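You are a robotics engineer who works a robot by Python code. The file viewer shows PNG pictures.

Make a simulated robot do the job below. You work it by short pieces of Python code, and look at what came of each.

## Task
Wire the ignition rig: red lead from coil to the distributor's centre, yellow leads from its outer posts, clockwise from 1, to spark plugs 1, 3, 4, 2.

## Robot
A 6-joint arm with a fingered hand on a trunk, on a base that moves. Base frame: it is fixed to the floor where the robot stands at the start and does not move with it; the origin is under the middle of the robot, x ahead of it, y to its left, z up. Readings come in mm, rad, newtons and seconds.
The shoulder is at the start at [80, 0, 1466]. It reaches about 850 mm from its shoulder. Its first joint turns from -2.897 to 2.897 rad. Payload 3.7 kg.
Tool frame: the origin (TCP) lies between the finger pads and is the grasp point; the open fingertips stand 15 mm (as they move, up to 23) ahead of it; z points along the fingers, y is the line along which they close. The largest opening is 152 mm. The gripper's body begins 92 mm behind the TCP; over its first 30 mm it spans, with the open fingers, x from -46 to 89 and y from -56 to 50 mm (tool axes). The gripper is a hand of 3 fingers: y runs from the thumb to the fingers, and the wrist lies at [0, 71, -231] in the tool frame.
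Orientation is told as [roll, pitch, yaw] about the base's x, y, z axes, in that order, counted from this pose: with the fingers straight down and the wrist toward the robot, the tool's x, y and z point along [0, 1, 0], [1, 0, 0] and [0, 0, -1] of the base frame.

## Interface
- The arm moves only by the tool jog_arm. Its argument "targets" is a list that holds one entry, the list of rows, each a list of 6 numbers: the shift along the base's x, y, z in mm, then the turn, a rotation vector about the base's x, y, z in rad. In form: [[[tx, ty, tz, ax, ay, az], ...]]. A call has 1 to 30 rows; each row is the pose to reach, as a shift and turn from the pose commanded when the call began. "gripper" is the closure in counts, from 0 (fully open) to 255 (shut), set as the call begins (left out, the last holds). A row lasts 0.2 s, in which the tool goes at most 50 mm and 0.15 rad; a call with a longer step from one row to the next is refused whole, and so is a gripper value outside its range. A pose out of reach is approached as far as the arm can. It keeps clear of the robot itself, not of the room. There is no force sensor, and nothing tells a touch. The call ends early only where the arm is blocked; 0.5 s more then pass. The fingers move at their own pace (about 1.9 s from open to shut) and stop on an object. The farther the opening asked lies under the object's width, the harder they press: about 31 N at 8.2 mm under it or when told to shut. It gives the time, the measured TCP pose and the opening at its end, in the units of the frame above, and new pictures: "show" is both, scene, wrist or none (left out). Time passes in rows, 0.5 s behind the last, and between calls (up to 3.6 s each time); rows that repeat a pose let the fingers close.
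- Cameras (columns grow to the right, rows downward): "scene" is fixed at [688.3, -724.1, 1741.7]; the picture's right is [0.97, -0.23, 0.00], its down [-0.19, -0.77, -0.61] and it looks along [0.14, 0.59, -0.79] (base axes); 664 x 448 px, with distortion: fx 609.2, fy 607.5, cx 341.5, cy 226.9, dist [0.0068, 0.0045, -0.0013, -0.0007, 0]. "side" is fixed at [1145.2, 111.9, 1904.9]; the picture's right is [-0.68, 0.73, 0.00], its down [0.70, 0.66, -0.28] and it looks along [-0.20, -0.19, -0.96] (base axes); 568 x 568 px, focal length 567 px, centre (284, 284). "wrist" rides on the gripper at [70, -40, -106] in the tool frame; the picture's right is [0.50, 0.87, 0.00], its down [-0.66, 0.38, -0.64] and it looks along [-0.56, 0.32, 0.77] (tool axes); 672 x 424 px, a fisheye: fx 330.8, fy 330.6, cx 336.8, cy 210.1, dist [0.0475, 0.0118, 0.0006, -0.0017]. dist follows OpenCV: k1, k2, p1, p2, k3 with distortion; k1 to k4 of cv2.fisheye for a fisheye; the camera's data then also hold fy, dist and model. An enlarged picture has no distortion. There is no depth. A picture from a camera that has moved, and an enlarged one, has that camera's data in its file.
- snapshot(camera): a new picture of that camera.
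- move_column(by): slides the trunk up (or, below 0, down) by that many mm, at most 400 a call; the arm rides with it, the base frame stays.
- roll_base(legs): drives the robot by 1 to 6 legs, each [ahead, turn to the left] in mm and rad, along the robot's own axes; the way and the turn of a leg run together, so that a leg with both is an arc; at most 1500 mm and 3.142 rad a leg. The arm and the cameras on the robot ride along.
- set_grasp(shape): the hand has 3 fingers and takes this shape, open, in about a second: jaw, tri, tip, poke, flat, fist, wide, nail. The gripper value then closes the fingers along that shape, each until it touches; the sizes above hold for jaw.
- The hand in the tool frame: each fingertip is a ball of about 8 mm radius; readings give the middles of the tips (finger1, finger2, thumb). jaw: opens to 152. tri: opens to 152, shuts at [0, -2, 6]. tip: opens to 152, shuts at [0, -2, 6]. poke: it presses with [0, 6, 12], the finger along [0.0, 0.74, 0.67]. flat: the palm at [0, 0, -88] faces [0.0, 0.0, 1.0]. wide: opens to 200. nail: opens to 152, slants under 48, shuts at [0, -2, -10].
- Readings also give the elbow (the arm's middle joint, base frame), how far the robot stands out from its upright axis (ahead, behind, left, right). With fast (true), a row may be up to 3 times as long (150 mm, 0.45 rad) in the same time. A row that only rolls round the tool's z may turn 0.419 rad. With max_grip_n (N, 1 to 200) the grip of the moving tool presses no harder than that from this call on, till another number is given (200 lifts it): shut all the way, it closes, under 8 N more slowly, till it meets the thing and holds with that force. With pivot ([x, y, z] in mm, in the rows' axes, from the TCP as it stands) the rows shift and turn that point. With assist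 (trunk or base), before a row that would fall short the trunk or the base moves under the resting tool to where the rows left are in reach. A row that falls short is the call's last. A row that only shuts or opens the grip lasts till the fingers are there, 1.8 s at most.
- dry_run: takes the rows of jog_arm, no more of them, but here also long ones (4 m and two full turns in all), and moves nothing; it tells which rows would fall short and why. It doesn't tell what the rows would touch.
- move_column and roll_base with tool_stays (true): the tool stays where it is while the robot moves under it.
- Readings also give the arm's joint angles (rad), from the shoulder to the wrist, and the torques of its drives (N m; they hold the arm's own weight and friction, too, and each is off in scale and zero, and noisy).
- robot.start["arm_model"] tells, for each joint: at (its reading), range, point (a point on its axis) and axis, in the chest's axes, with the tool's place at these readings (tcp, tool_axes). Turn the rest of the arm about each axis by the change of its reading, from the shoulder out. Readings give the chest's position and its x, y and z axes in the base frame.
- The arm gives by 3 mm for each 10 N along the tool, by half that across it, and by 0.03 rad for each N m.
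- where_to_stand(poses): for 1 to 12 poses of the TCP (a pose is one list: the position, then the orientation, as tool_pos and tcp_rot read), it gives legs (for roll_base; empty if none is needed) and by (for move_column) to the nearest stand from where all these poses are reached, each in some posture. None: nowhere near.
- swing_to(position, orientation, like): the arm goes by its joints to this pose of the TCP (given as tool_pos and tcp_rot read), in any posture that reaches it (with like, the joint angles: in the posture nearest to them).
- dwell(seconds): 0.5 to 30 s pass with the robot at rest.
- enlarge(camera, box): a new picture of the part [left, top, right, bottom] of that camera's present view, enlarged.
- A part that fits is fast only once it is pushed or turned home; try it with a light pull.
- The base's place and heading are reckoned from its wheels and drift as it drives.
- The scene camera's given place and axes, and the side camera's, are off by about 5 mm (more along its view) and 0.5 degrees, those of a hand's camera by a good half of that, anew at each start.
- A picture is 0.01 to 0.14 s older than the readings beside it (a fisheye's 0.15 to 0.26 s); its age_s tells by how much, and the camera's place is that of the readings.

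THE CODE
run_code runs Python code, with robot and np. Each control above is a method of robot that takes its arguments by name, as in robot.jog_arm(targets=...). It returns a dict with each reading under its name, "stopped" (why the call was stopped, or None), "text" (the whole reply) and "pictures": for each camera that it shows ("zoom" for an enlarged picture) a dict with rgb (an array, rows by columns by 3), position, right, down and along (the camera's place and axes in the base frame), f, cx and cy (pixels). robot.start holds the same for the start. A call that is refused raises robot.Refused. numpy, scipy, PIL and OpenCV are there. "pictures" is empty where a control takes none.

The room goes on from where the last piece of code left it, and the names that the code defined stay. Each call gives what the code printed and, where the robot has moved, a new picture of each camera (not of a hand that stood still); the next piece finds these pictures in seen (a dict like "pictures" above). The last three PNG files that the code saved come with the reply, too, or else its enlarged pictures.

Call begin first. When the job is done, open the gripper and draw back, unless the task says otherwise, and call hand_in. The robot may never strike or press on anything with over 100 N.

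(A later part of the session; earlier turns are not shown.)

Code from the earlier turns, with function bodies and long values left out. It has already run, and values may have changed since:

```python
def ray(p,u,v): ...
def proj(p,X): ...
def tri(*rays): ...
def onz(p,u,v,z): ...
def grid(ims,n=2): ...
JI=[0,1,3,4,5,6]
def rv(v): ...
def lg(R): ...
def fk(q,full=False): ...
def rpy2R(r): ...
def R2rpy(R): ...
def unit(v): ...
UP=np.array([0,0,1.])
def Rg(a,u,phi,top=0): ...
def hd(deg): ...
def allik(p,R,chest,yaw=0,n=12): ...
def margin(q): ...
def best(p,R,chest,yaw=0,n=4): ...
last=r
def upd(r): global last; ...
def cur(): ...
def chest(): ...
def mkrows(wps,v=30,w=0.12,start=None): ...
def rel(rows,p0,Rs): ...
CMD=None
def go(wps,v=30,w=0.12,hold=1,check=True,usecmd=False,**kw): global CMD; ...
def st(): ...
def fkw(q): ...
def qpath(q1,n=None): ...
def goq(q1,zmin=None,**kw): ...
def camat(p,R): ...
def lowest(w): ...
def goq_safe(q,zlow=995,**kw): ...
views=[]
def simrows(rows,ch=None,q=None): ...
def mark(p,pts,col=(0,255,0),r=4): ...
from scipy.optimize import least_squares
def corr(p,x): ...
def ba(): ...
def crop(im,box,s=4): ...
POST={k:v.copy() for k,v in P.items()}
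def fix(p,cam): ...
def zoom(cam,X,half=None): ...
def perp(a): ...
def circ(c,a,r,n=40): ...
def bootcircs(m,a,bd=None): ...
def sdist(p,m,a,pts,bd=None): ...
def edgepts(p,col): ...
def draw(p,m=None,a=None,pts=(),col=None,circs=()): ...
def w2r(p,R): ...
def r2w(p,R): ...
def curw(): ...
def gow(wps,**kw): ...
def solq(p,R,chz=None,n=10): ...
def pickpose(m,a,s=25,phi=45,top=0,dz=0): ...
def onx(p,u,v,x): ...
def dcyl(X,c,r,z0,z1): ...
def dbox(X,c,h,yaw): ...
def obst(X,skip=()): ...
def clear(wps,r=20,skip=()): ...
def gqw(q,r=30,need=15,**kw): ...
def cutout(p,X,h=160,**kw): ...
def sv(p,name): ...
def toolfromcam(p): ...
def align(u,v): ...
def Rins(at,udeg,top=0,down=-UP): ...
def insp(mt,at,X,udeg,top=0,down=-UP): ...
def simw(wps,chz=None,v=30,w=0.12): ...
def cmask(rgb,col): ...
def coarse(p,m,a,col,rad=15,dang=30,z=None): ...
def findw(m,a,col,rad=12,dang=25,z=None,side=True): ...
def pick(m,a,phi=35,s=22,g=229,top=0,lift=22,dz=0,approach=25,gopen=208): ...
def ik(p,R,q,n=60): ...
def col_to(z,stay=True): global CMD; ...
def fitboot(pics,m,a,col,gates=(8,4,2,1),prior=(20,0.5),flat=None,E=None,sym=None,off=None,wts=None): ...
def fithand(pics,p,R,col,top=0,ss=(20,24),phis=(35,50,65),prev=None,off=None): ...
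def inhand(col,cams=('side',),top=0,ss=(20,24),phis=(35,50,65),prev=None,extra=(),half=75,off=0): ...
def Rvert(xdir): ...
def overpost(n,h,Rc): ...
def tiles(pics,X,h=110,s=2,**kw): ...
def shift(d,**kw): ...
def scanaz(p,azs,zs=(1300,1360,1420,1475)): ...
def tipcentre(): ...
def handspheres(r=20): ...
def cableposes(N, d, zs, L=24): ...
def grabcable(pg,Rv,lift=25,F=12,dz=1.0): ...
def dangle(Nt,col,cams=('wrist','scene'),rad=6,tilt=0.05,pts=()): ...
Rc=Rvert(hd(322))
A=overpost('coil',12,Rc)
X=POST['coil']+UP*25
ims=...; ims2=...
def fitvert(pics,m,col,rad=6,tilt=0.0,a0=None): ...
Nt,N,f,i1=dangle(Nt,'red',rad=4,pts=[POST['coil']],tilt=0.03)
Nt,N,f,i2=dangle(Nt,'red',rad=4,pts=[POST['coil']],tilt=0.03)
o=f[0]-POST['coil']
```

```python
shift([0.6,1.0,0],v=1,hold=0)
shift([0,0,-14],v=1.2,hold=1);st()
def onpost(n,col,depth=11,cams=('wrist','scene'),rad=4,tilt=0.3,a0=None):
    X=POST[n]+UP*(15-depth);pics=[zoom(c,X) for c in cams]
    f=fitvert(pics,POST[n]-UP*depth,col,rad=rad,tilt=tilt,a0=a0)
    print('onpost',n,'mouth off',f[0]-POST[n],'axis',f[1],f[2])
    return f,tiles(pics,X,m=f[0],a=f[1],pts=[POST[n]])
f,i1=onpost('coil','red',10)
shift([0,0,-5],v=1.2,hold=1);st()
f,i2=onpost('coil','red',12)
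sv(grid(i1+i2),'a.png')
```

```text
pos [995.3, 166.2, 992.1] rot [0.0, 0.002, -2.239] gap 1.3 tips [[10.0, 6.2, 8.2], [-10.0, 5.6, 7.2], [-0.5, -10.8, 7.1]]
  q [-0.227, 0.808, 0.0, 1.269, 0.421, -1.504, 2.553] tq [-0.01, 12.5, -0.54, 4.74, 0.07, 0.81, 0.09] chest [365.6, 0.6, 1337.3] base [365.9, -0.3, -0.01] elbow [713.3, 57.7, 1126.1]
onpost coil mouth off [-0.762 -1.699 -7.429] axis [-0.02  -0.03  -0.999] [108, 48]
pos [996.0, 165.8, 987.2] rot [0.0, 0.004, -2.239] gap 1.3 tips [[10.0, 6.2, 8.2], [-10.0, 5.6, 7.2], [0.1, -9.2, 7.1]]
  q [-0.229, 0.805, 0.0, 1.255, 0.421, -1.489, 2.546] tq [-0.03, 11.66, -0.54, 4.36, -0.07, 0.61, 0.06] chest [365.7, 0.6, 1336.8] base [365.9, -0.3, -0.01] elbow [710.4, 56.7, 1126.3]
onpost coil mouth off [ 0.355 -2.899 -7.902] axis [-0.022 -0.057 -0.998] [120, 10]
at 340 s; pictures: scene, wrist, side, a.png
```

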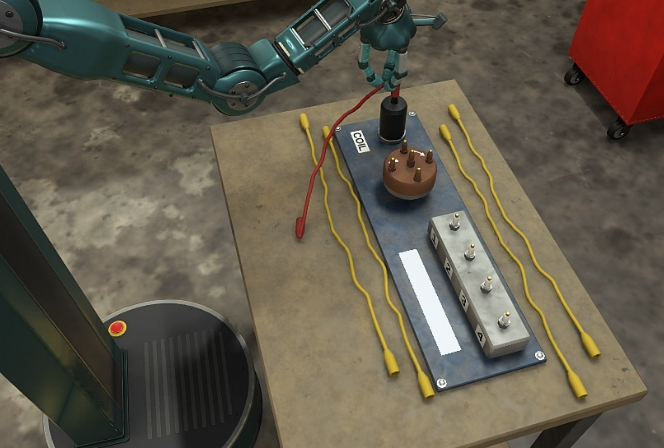

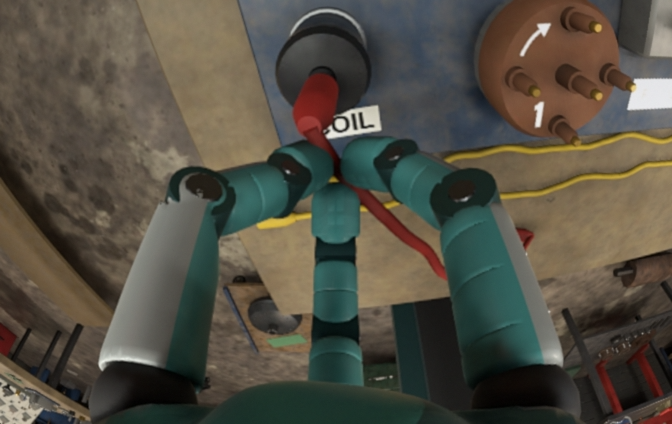

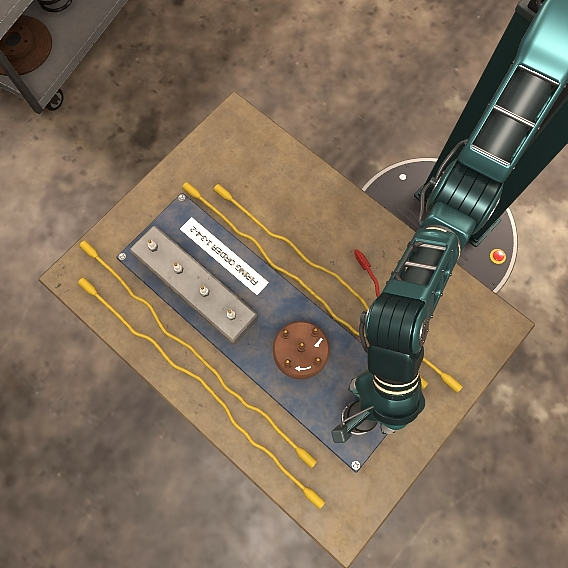

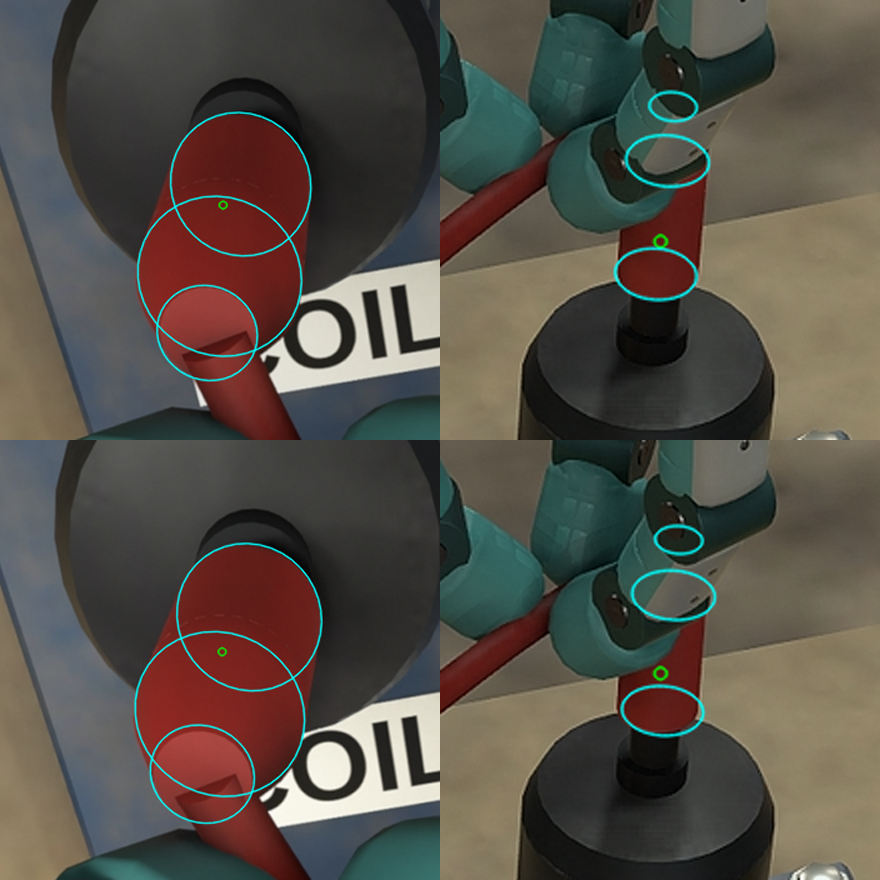

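```python
def postc(n): 
    p=POST[n];return [circ(p,UP,2.0),circ(p-UP*7,UP,4.5),circ(p-UP*24,UP,4.5),circ(p-UP*24,UP,7)]
X=POST['coil']-UP*10
pw=zoom('wrist',X,40);pc=zoom('scene',X,30)
sv(grid([draw(pw,circs=postc('coil')),draw(pc,circs=postc('coil')),draw(fix(views[3][1],'wrist'),circs=postc('p1')+postc('c')+postc('s1')),draw(fix(views[2][1],'wrist'),circs=postc('p1')+postc('c'))]),'a.png')
```

```text
at 340 s; pictures: a.png
```

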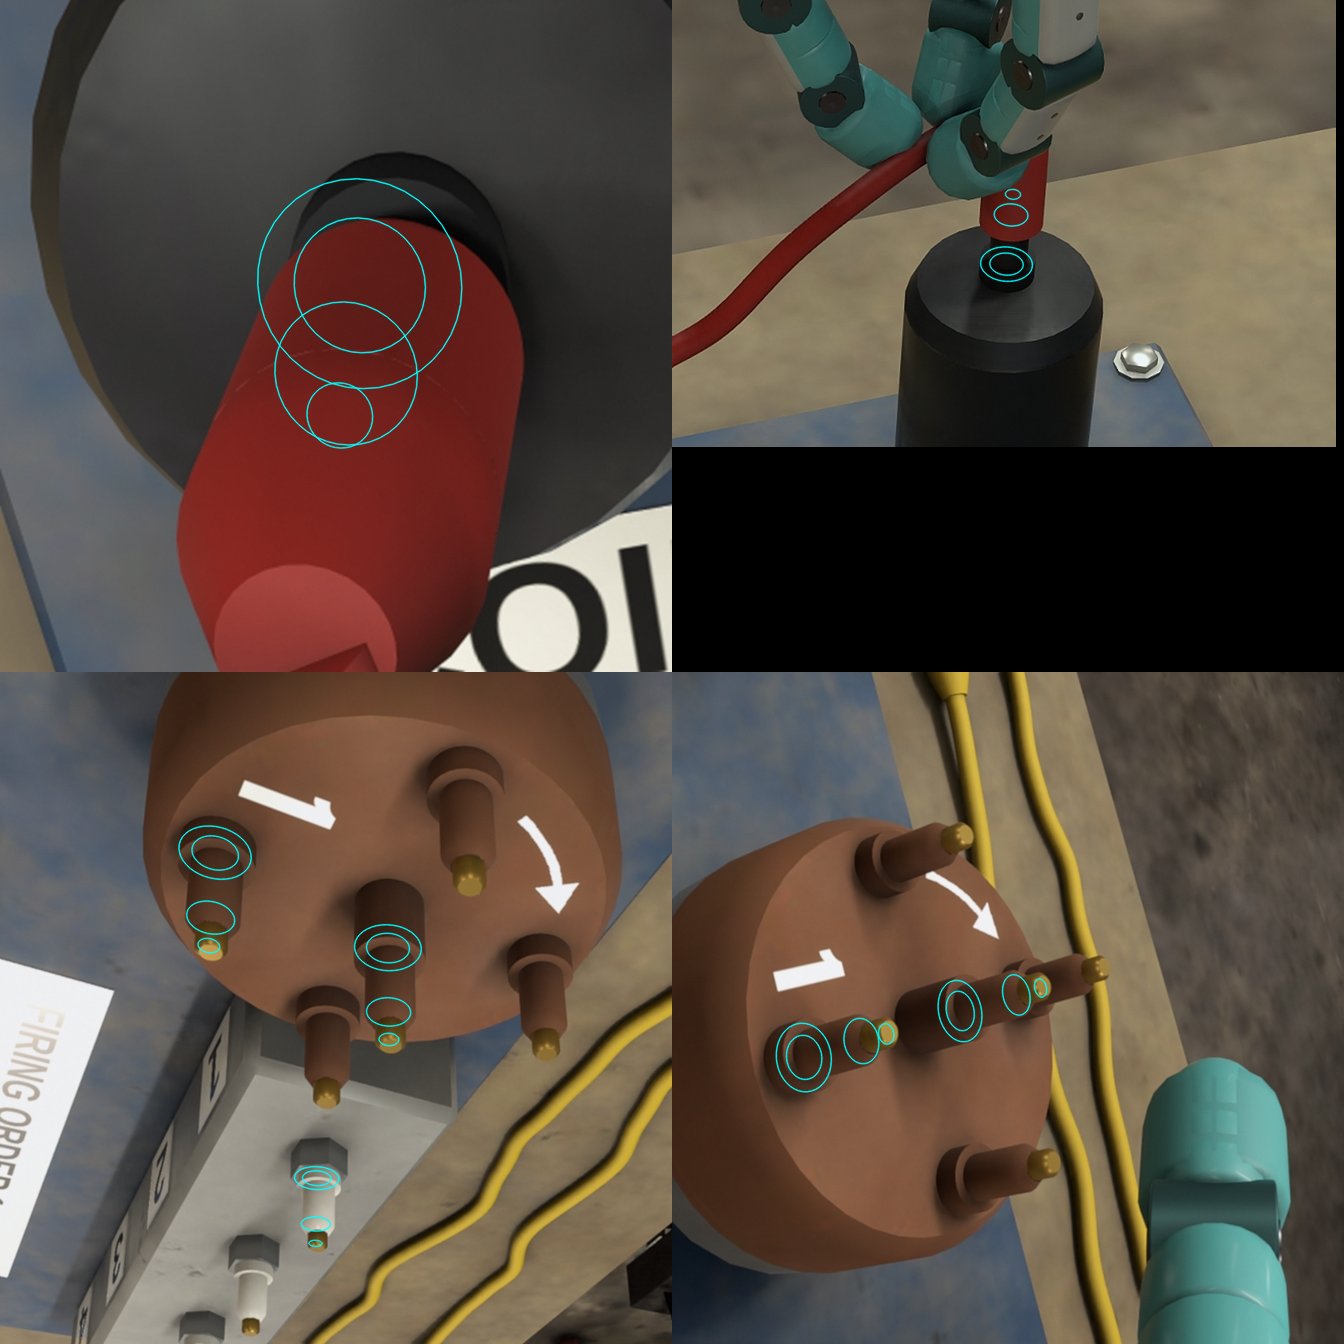

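```python
shift([0,0,3],v=1.5,hold=0)
shift([0,0,0],gripper=205,hold=4)
shift([0,0,25],v=5,hold=2);upd(robot.dwell(seconds=1));st()
def onpost2(n,col,cams=('wrist','scene'),depth=10,lean=None):
    X=POST[n]+UP*(15-depth);pics=[zoom(c,X) for c in cams];bst=None
    for a0 in ([-UP]+[-UP-0.3*hd(t) for t in (range(0,360,60) if lean is None else [lean-25,lean+25])]):
        f=fitboot(pics,POST[n]-UP*depth,a0,col,gates=(4,2,1,0.6),prior=(3,0.5),off=[1.0 if c=='wrist' else 0 for c in cams])
        if bst is None or f[2][1]>bst[2][1]: bst=f
    f=bst;print('onpost',n,'mouth off',f[0]-POST[n],'axis',f[1],f[2])
    return f,tiles(pics,X,m=f[0],a=f[1],pts=[POST[n]])
f,i1=onpost2('coil','red',lean=210)
sv(grid(i1),'a.png')
```

```text
pos [996.5, 166.1, 1015.3] rot [-0.002, 0.002, -2.239] gap 30.2 tips [[20.7, 12.6, 5.2], [-20.1, 11.7, 5.4], [0.0, -22.9, 6.4]]
  q [-0.229, 0.84, 0.0, 1.293, 0.419, -1.557, 2.578] tq [0.08, 13.02, -0.42, 4.86, 0.09, 0.85, 0.08] chest [365.6, 0.4, 1336.7] base [365.9, -0.3, -0.01] elbow [717.6, 56.5, 1134.2]
onpost coil mouth off [ 0.305 -1.347 -7.623] axis [ 0.169 -0.379 -0.91 ] ([253, 62], 310, array([-0.3,  0.5]))
at 345 s; pictures: scene, wrist, side, a.png
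```

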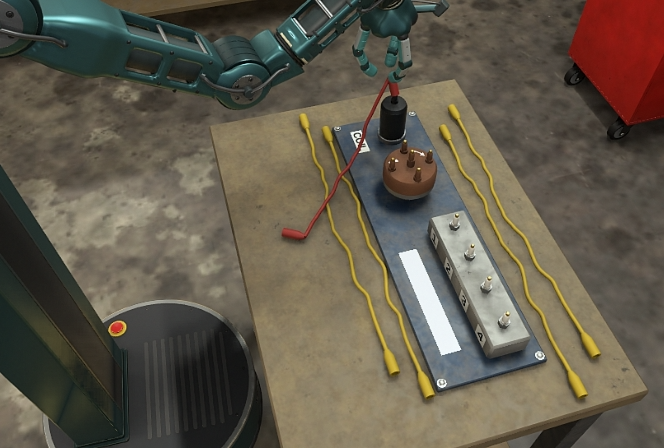

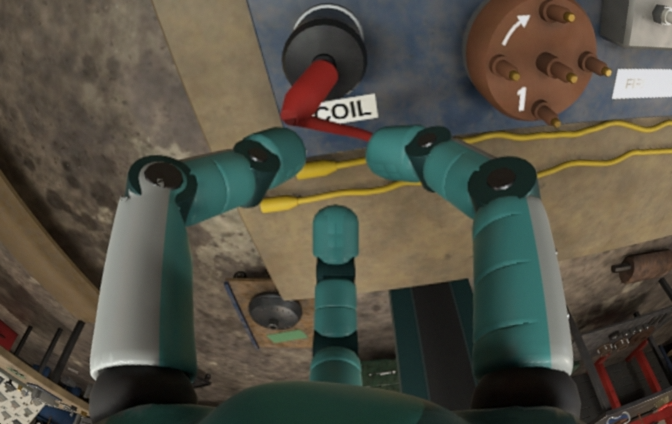

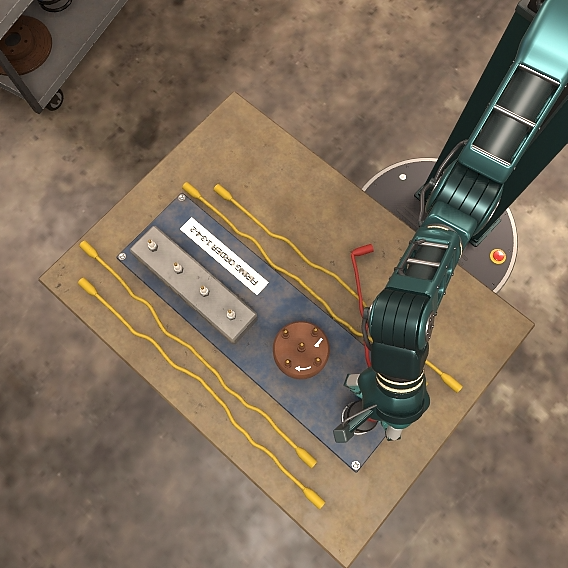

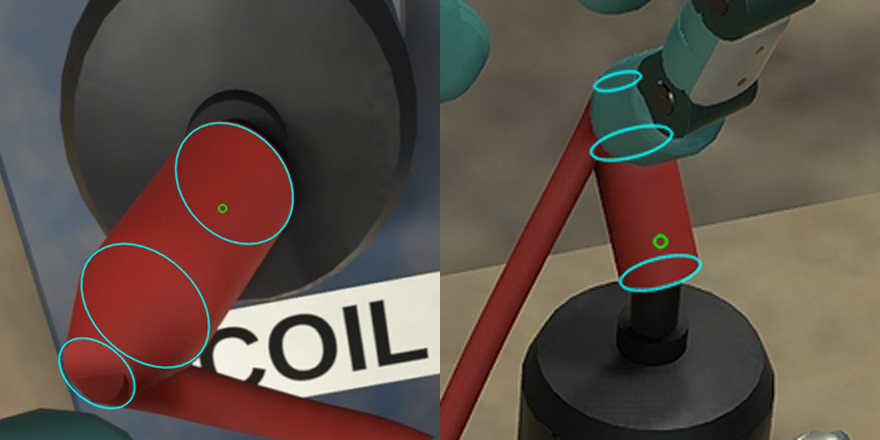

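```python
def tripose(m,a,az,s=26):
    R=align(-UP,a)@Rvert(hd(az));return np.array(m)-unit(a)*(s+3),R
m,a=f[0],f[1];az=322
G=tripose(m,a,az);pre=(G[0]-a*40,G[1])
print(simw([pre,G]))
shift([0,0,10],v=8,hold=0,gripper=190)
gow([pre],v=8,w=0.08,hold=1)
gow([G],v=4,hold=2,usecmd=True);st()
X=m-a*20
i1=tiles([zoom(c,X) for c in ('wrist','scene')],X,h=140)
gow([G],hold=4,usecmd=True,gripper=235,max_grip_n=10);st();print(tipcentre())
i2=tiles([zoom(c,X) for c in ('wrist','scene')],X,h=140)
sv(grid(i1+i2),'a.png')
```

```text
((True, 0.44150499580094804, array([-0.429,  0.828,  0.   ,  1.101, -0.044, -1.325,  2.514])), [(9.7, 'coil'), (29.3, 'coilbody'), (105.6, 'p2')])
pos [1016.9, 181.7, 967.6] rot [0.384, -0.199, -2.277] gap 39.4 tips [[23.9, 13.9, 5.7], [-24.8, 14.3, 6.1], [0.0, -28.8, 6.1]]
  q [-0.433, 0.831, 0.0, 1.096, -0.049, -1.323, 2.519] tq [0.14, 12.87, -0.42, 5.34, -0.34, 0.89, -0.04] chest [365.7, 0.4, 1336.4] base [365.9, -0.3, -0.01] elbow [694.7, 114.2, 1135.4]
pos [1017.0, 181.3, 967.7] rot [0.385, -0.198, -2.274] gap 18.0 tips [[14.4, 8.1, 5.3], [-10.3, 6.2, 4.6], [0.2, -15.5, 4.6]]
  q [-0.433, 0.831, 0.0, 1.096, -0.049, -1.325, 2.519] tq [-0.27, 13.44, -0.38, 5.14, -0.08, 0.96, 0.07] chest [365.7, 0.1, 1336.4] base [365.9, -0.3, -0.01] elbow [694.7, 114.2, 1135.4]
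(array([ 2.67 , -0.914,  0.   ]), np.float64(14.793364118444785))
at 352 s; pictures: scene, wrist, side, a.png
```

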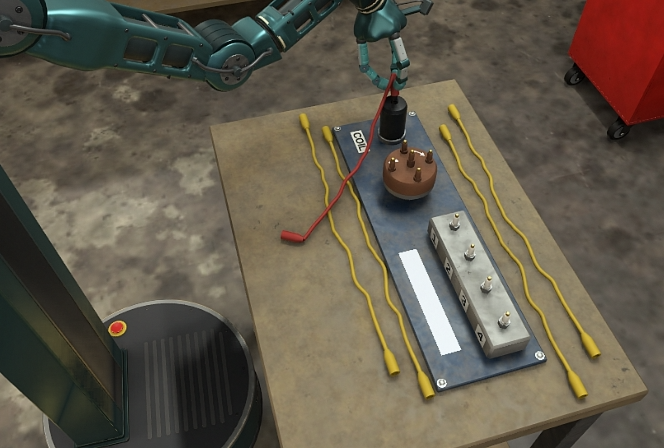

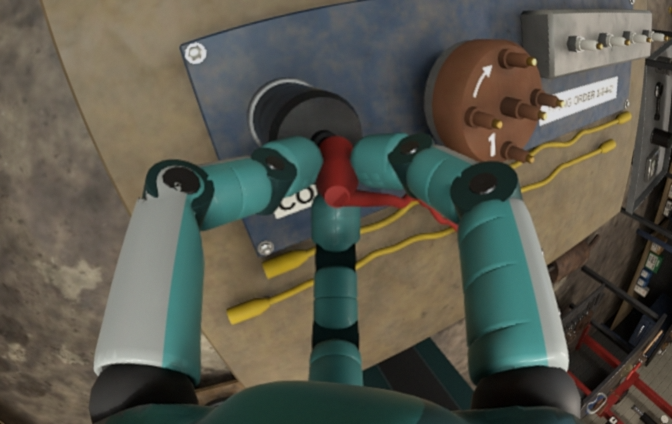

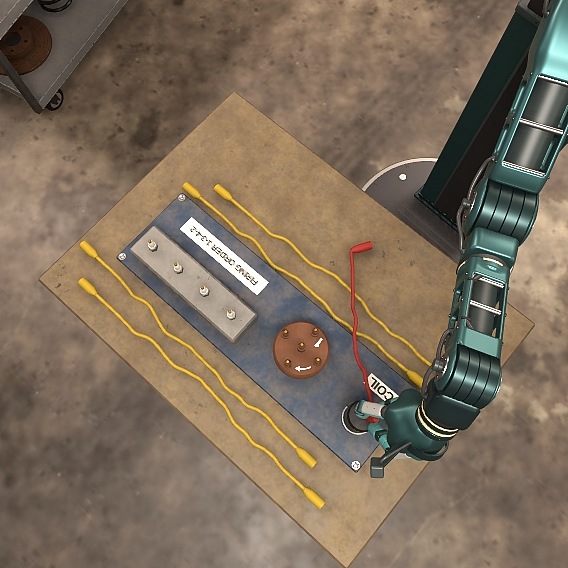

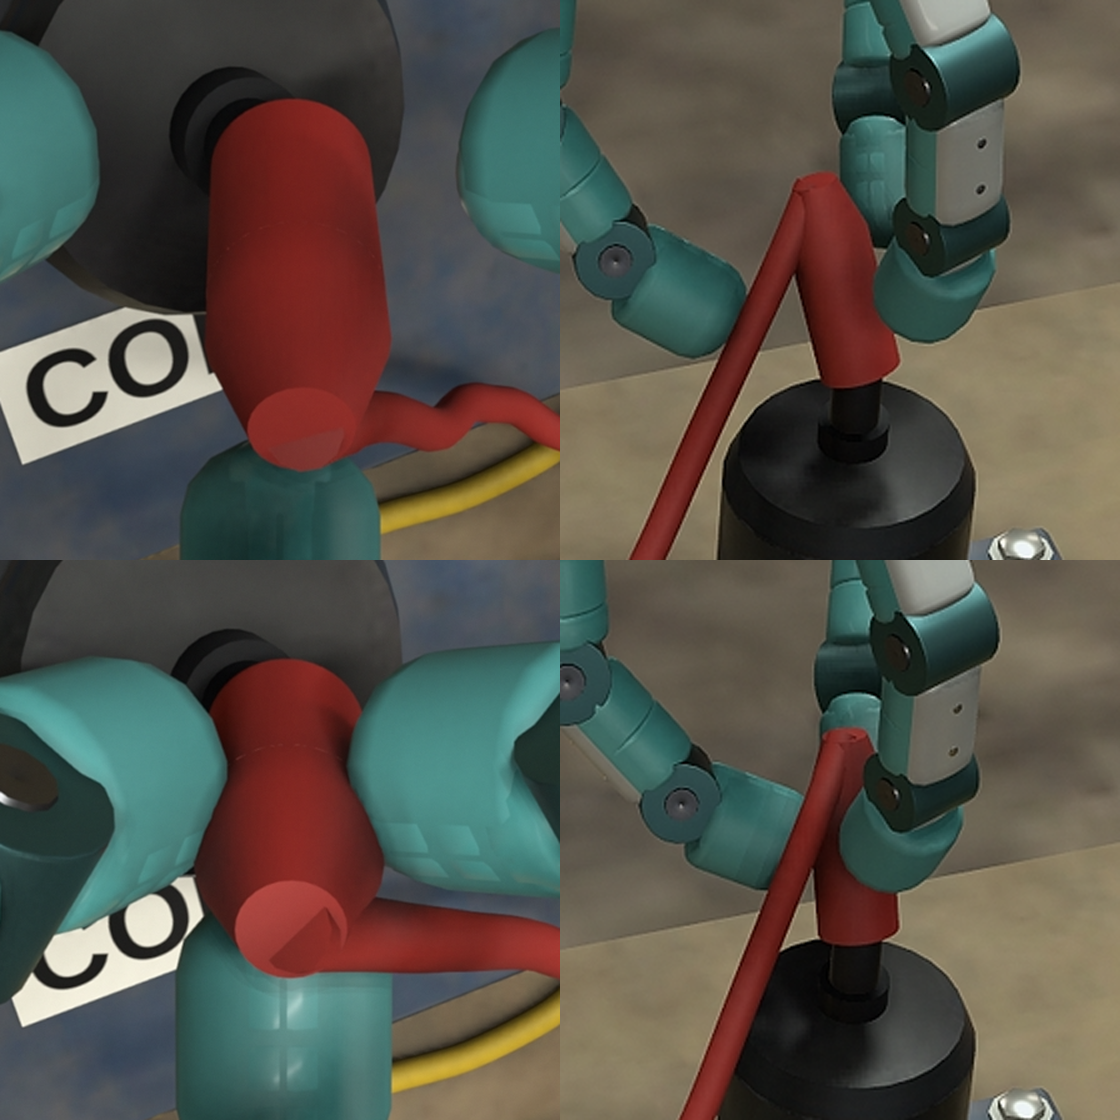

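```python
def heldfit(n,col,m,a,cams=('wrist','scene')):
    X=np.array(m)-unit(a)*18;pics=[zoom(c,X) for c in cams];bst=None
    e1,e2=perp(unit(a))
    for da in ((0,0),(.15,0),(-.15,0),(0,.15),(0,-.15)):
        f=fitboot(pics,m,unit(a)+e1*da[0]+e2*da[1],col,gates=(3,1.5,0.6),prior=(3,0.5),off=[1.0 if c=='wrist' else 0 for c in cams])
        if bst is None or f[2][1]>bst[2][1]: bst=f
    f=bst;print('held',n,'mouth off',f[0]-POST[n],'axis',f[1],f[2])
    return f,tiles(pics,X,m=f[0],a=f[1],pts=[POST[n]])
f,i1=heldfit('coil','red',m,a)
def rightit(f,n,dz=0):
    p,R=CMD_w();Q=align(f[1],-UP);piv=f[0]-f[1]*3
    tgt=np.array([POST[n][0],POST[n][1],piv[2]+dz]);w=[]
    for s in np.linspace(0,1,11)[1:]:
        Qs=rv(lg(Q)*s);w.append((piv+(tgt-piv)*s+Qs@(p-piv),Qs@R))
    return w
def CMD_w(): return r2w(*(CMD if CMD is not None else cur()))
w=rightit(f,'coil',-0.5);print(simw(w),w[-1])
sv(grid(i1),'a.png')
```

```text
held coil mouth off [ 0.017 -0.326 -6.917] axis [ 0.095 -0.186 -0.978] ([74, 43], 133, array([-0.9,  1. ]))
((True, 0.48910888986011347, array([-0.331,  0.858,  0.   ,  1.08 ,  0.19 , -1.357,  2.499])), [(9.3, 'coil'), (29.6, 'coilbody'), (100.6, 'p2')]) (array([1018.521,  176.15 ,  968.298]), array([[ 0.782, -0.618,  0.079],
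       [-0.595, -0.778, -0.201],
       [ 0.186,  0.111, -0.976]]))
at 352 s; pictures: a.png
```

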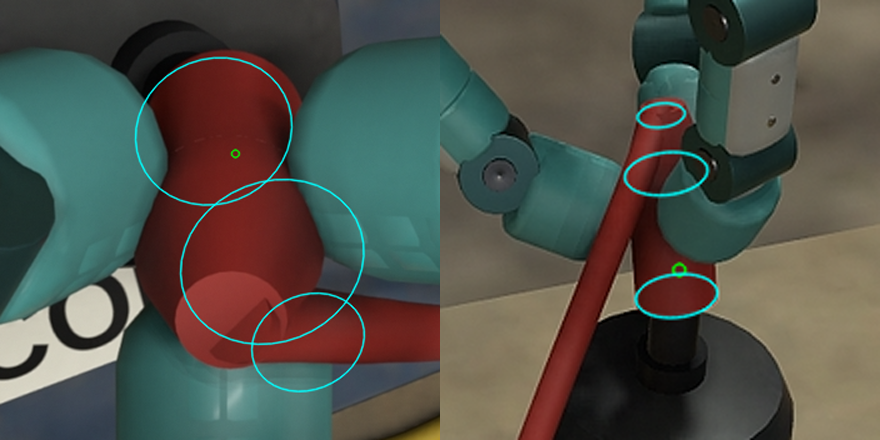

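```python
def tipworld():
    c,rr=tipcentre();p,R=curw();z=np.mean(np.array(last['fingertips'])[:,2]);return p+R@(c+[0,0,z-2.5]),rr
tw,rr=tipworld();m=POST['coil']+[0.3,-0.8,-7.3];a=unit(m-tw);print(tw,a,np.linalg.norm(m-tw))
w=rightit((m,a),'coil',-0.5)
gow(w,v=2,w=0.04,hold=2,usecmd=True);st();tw,rr=tipworld();print(tw-POST['coil'],rr)
X=POST['coil']+UP*5
i1=tiles([zoom(c,X) for c in ('wrist','scene')],X,h=140,circs=postc('coil'))
shift([0,0,-4],v=1);st();tw,rr=tipworld();print(tw-POST['coil'],rr)
i2=tiles([zoom(c,X) for c in ('wrist','scene')],X,h=140,circs=postc('coil'))
sv(grid(i1+i2),'a.png')
```

```text
[1019.988  179.643  966.383] [ 0.034 -0.344 -0.939] 26.964528907511014
pos [1015.6, 173.2, 970.3] rot [0.139, 0.05, -2.256] gap 17.8 tips [[14.4, 8.1, 5.3], [-10.3, 6.2, 4.6], [0.2, -15.5, 4.6]]
  q [-0.271, 0.754, 0.0, 1.264, 0.33, -1.33, 2.503] tq [-0.47, 12.33, -0.48, 5.08, 0.31, 1.02, 0.15] chest [365.7, 0.0, 1336.4] base [365.9, -0.3, -0.01] elbow [694.6, 61.6, 1114.0]
[-2.057  0.924 20.032] 14.793364118444785
pos [1017.4, 173.1, 966.1] rot [0.138, 0.055, -2.256] gap 17.4 tips [[12.9, 7.7, 4.8], [-8.7, 4.5, 4.3], [0.2, -15.5, 4.6]]
  q [-0.271, 0.754, 0.0, 1.253, 0.332, -1.318, 2.499] tq [-0.06, 10.76, -0.35, 4.23, 0.04, 0.66, 0.13] chest [365.5, -1.0, 1338.6] base [365.9, -0.3, -0.01] elbow [694.6, 61.6, 1114.0]
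[ 0.974  1.375 16.253] 13.72756357598407
at 356 s; pictures: scene, wrist, side, a.png
```

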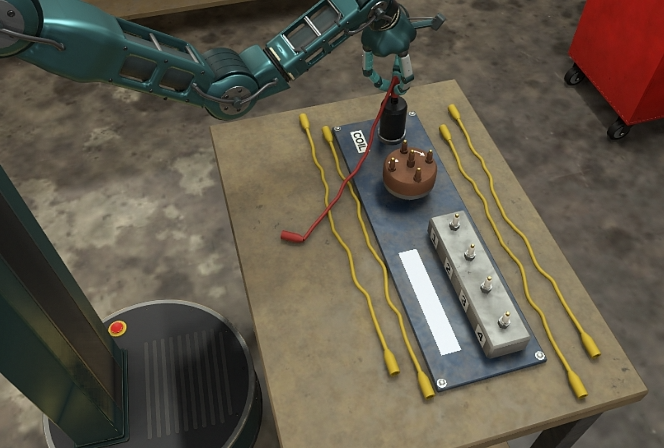

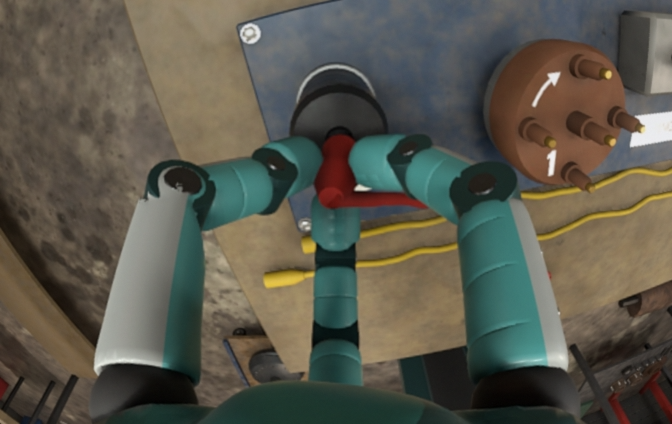

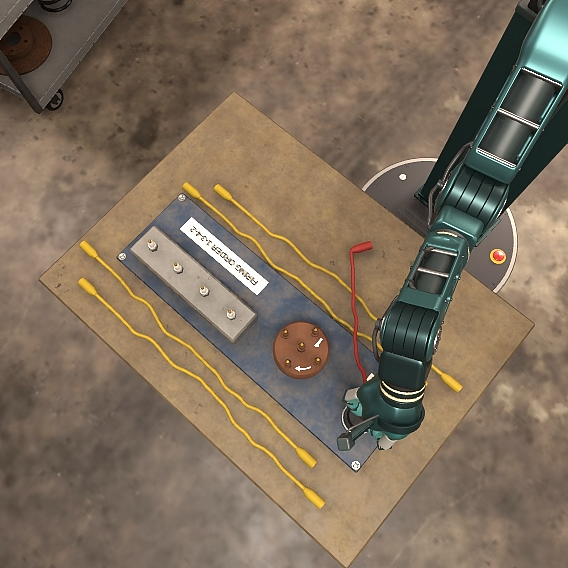

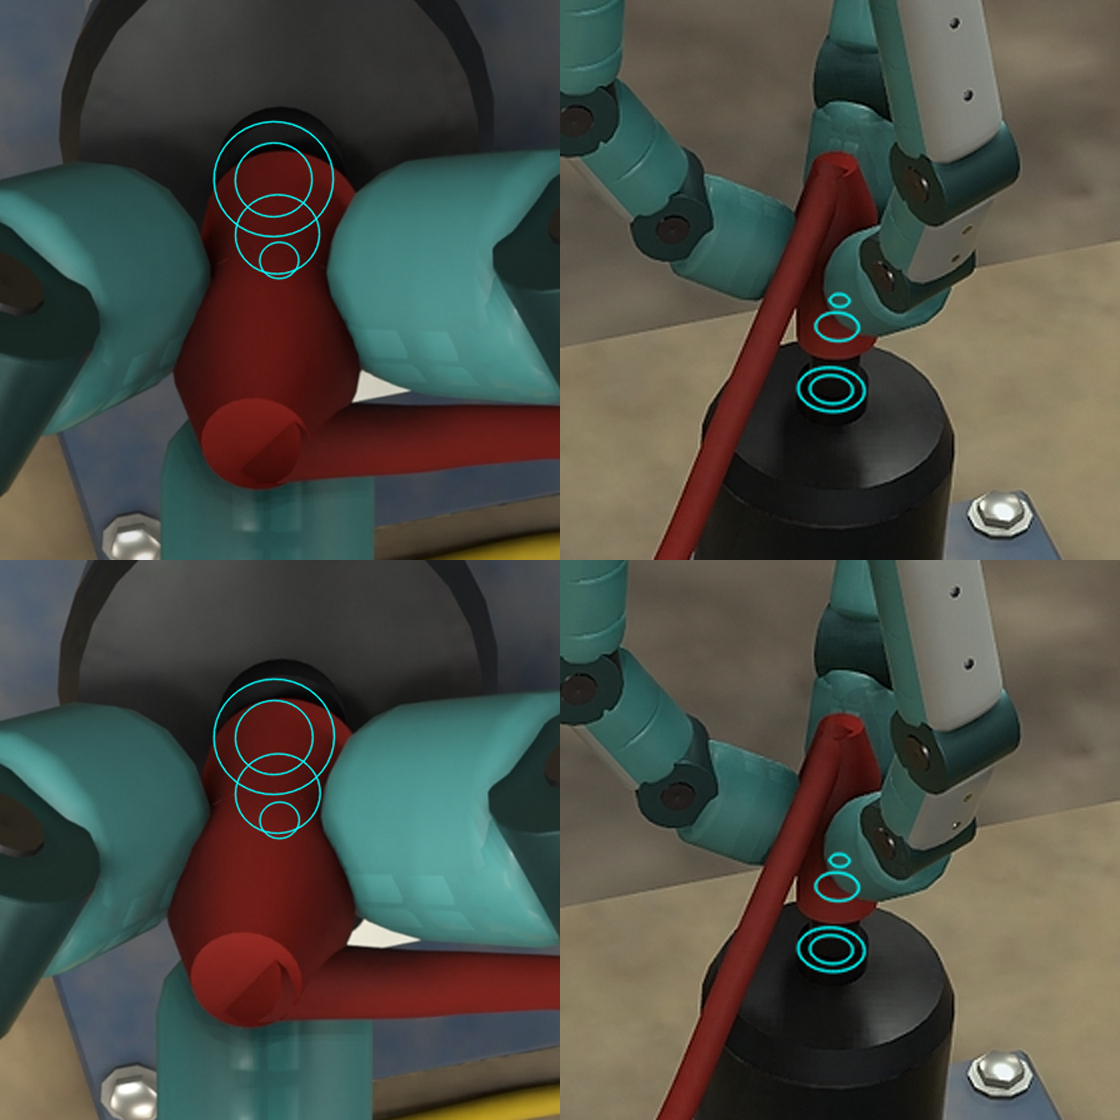

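```python
def t2uv(p,X,uv,h=110,s=2):
    hh=int(h*(1.6 if p['f']/np.linalg.norm(X-p['position'])>5 else 1))
    return proj(p,X).astype(int)-hh+np.array(uv)*hh/(h*s)
pics=[zoom(c,X) for c in ('wrist','scene','side')]
N,e=tri(ray(pics[0],*t2uv(pics[0],X,(245,418),140)),ray(pics[1],*t2uv(pics[1],X,(284,168),140)));print(N-POST['coil'],e)
sv(grid(tiles(pics,X,h=110,pts=[N,POST['coil']+UP*33]),3),'a.png')
```

```text
[-0.203  3.843 31.25 ] [0.1, 0.1]
at 356 s; pictures: a.png
```

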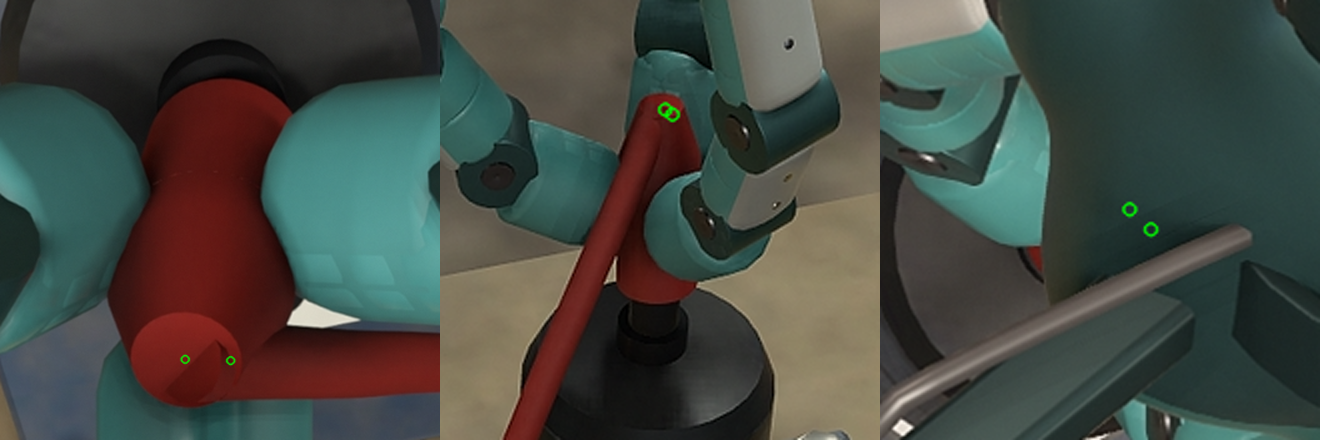

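```python
m=POST['coil']+[0,0,-10];a=unit(m-(N+[0,0.7,0]))
gow(rightit((m,a),'coil',0),v=2,w=0.03,hold=2,usecmd=True);st()
ims=[]
for k in range(4):
    if k: shift([0,0,-3],v=1)
    c,rr=tipcentre();print(round(CMD[0][2],1),last['tool_pos'],c,round(rr,1),last['joint torques'],last['fingertips'])
    ims+=tiles([zoom(c_,X) for c_ in ('wrist','scene')],X,h=80)
    if np.linalg.norm(c)>4.5: break
sv(grid(ims[0::2]+ims[1::2],len(ims)//2),'a.png')
```

```text
pos [1016.0, 170.4, 966.3] rot [0.062, 0.132, -2.264] gap 17.4 tips [[12.9, 7.7, 4.8], [-8.7, 4.5, 4.3], [0.2, -15.5, 4.6]]
  q [-0.216, 0.735, 0.0, 1.267, 0.456, -1.299, 2.491] tq [0.2, 11.17, -0.45, 3.9, -0.01, 0.7, 0.05] chest [365.6, -0.9, 1338.5] base [365.9, -0.3, -0.01] elbow [697.0, 50.5, 1108.7]
964.5 [1016.0, 170.4, 966.3] [ 3.319 -2.132  0.   ] 13.7 [0.2, 11.17, -0.45, 3.9, -0.01, 0.7, 0.05] [[12.9, 7.7, 4.8], [-8.7, 4.5, 4.3], [0.2, -15.5, 4.6]]
961.5 [1017.1, 169.8, 964.5] [ 3.319 -2.132  0.   ] 13.7 [0.25, 10.7, -0.47, 3.98, -0.24, 0.56, 0.01] [[12.9, 7.7, 4.8], [-8.7, 4.5, 4.3], [0.2, -15.5, 4.6]]
958.5 [1018.6, 169.9, 963.1] [ 3.319 -2.132  0.   ] 13.7 [0.49, 9.96, -0.27, 3.39, -0.42, 0.41, -0.07] [[12.9, 7.7, 4.8], [-8.7, 4.5, 4.3], [0.2, -15.5, 4.6]]
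955.5 [1016.3, 169.5, 961.1] [ 3.319 -2.132  0.   ] 13.7 [-0.29, 9.12, -0.31, 2.48, -0.25, 0.11, 0.09] [[12.9, 7.7, 4.8], [-8.7, 4.5, 4.3], [0.2, -15.5, 4.6]]
at 362 s; pictures: scene, wrist, side, a.png
```

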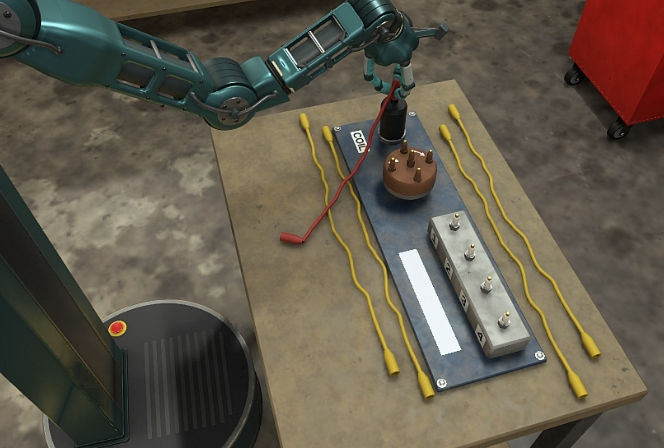

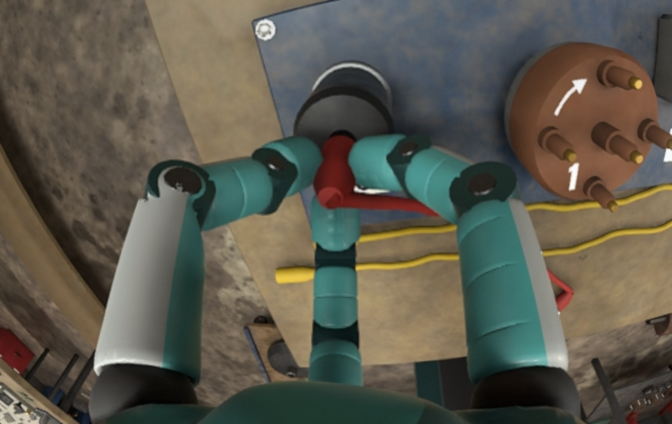

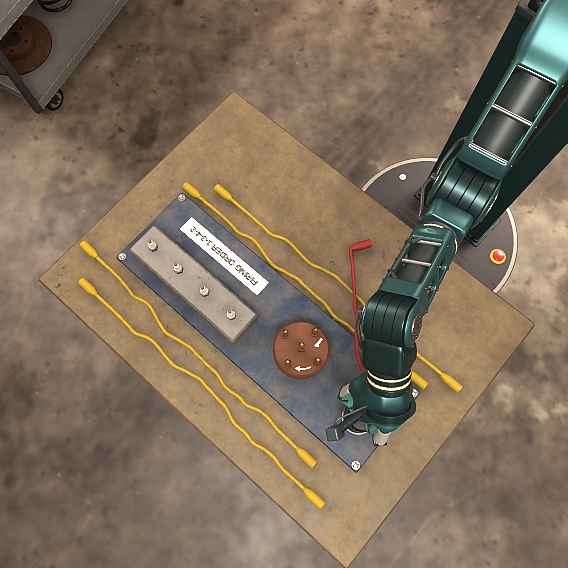

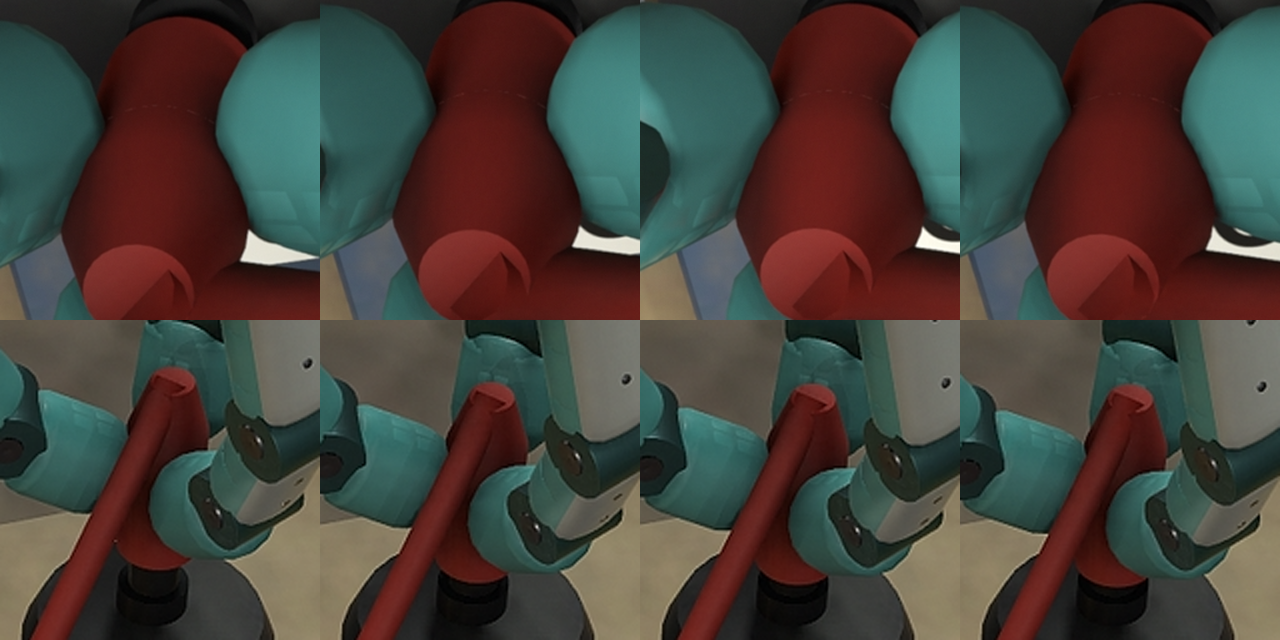

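```python
def fest(tq0):
    q=np.array(last['joint angles']);pp_,RR,pts,axs=fk(q,True)
    Jz=np.cross(axs,pp_-pts)[:,2]/1000;dt=(np.array(last['joint torques'])-tq0)[JI]
    return float(-(Jz@dt)/(Jz@Jz))
tq0=np.array([0.0,12.6,-0.45,4.9,0.1,0.9,0.08])
X=POST['coil']-UP*5
ims=[]
for k in range(4):
    shift([0,0,-3],v=1)
    c,rr=tipcentre();F=fest(tq0);print(round(CMD[0][2],1),last['tool_pos'],c,round(rr,1),'F',round(F,1),last['fingertips'])
    ims+=tiles([zoom(c_,X) for c_ in ('wrist','scene')],X,h=110)
    if np.linalg.norm(c)>4.8 or F>25: break
sv(grid(ims[0::2]+ims[1::2],len(ims)//2),'a.png')
```

```text
952.5 [1017.6, 171.1, 960.2] [ 3.319 -2.132  0.   ] 13.7 F 8.0 [[12.9, 7.7, 4.8], [-8.7, 4.5, 4.3], [0.2, -15.5, 4.6]]
949.5 [1017.0, 170.0, 959.0] [ 3.194 -2.188  0.   ] 13.6 F 9.7 [[13.0, 7.3, 4.9], [-8.7, 4.5, 4.3], [0.2, -15.5, 4.6]]
946.5 [1016.6, 170.1, 955.4] [ 3.194 -2.188  0.   ] 13.6 F 8.8 [[13.0, 7.3, 4.9], [-8.7, 4.5, 4.3], [0.2, -15.5, 4.6]]
943.5 [1016.6, 170.2, 954.9] [ 3.194 -2.188  0.   ] 13.6 F 10.9 [[13.0, 7.3, 4.9], [-8.7, 4.5, 4.3], [0.2, -15.5, 4.6]]
at 366 s; pictures: scene, wrist, side, a.png
```

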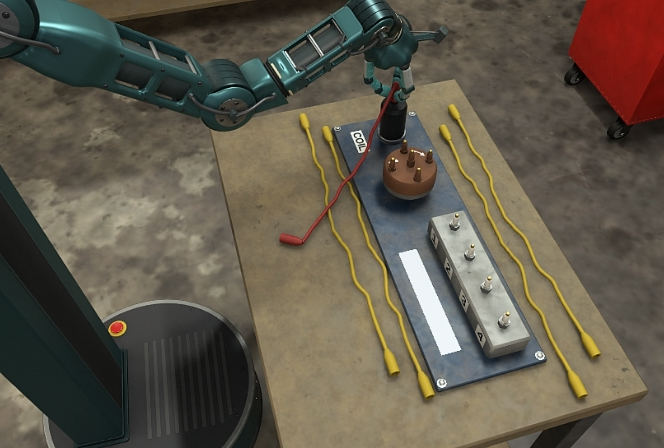

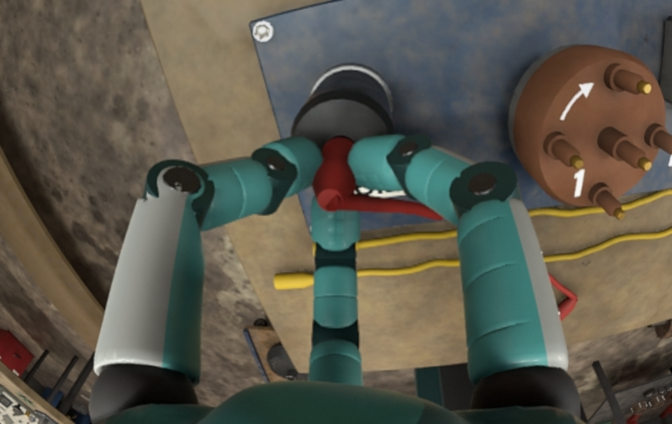

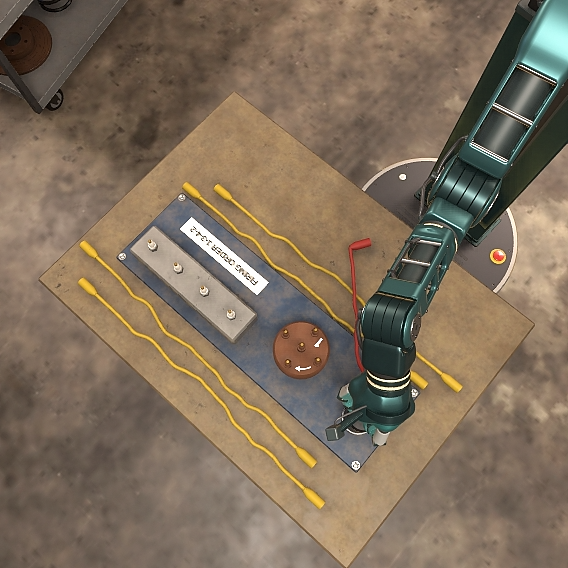

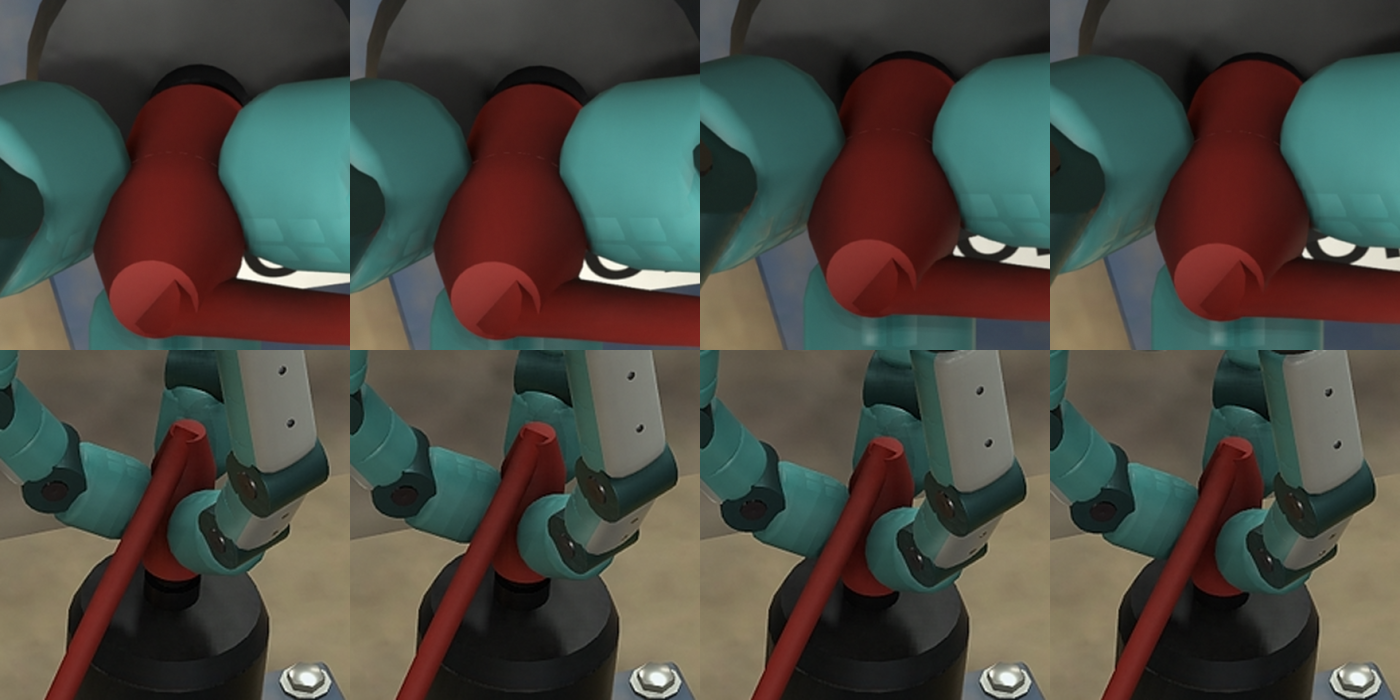

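```python
ims=[]
shift([0,0,-4],v=1);print(last['tool_pos'],fest(tq0),tipcentre())
ims+=tiles([zoom('scene',X)],X,circs=postc('coil'))
shift([0,0,18],v=2);print(CMD[0][2],last['tool_pos'],fest(tq0))
ims+=tiles([zoom('scene',X)],X,circs=postc('coil'))
shift([0,0,3],v=1);print(CMD[0][2],last['tool_pos'],fest(tq0))
ims+=tiles([zoom('scene',X)],X,circs=postc('coil'))
shift([0,0,-2],v=1,hold=0)
shift([0,0,0],gripper=195,hold=4)
shift([0,0,45],v=6);st()
f,i1=onpost2('coil','red',depth=22,lean=210)
sv(grid(ims+i1,3),'a.png')
```

```text
[1016.1, 169.3, 951.7] 10.577741234527819 (array([ 3.109, -2.225,  0.   ]), np.float64(13.590002825812185))
957.5375599645662 [1017.7, 170.0, 953.8] -6.233280552730098
960.5375599645662 [1017.3, 170.2, 954.8] -9.066060828490333
pos [1016.7, 167.1, 1005.3] rot [0.061, 0.131, -2.264] gap 35.7 tips [[21.9, 12.7, 6.2], [-22.0, 13.4, 6.3], [0.2, -26.0, 5.8]]
  q [-0.213, 0.777, 0.0, 1.339, 0.445, -1.401, 2.536] tq [0.23, 13.13, -0.39, 4.68, 0.16, 0.89, 0.08] chest [366.7, 0.6, 1337.7] base [365.9, -0.3, -0.01] elbow [706.6, 54.0, 1116.0]
onpost coil mouth off [ -0.981  -2.666 -19.518] axis [-0.028 -0.002 -1.   ] ([177, 74], 267, array([1.1, 0.4]))
at 377 s; pictures: scene, wrist, side, a.png
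```

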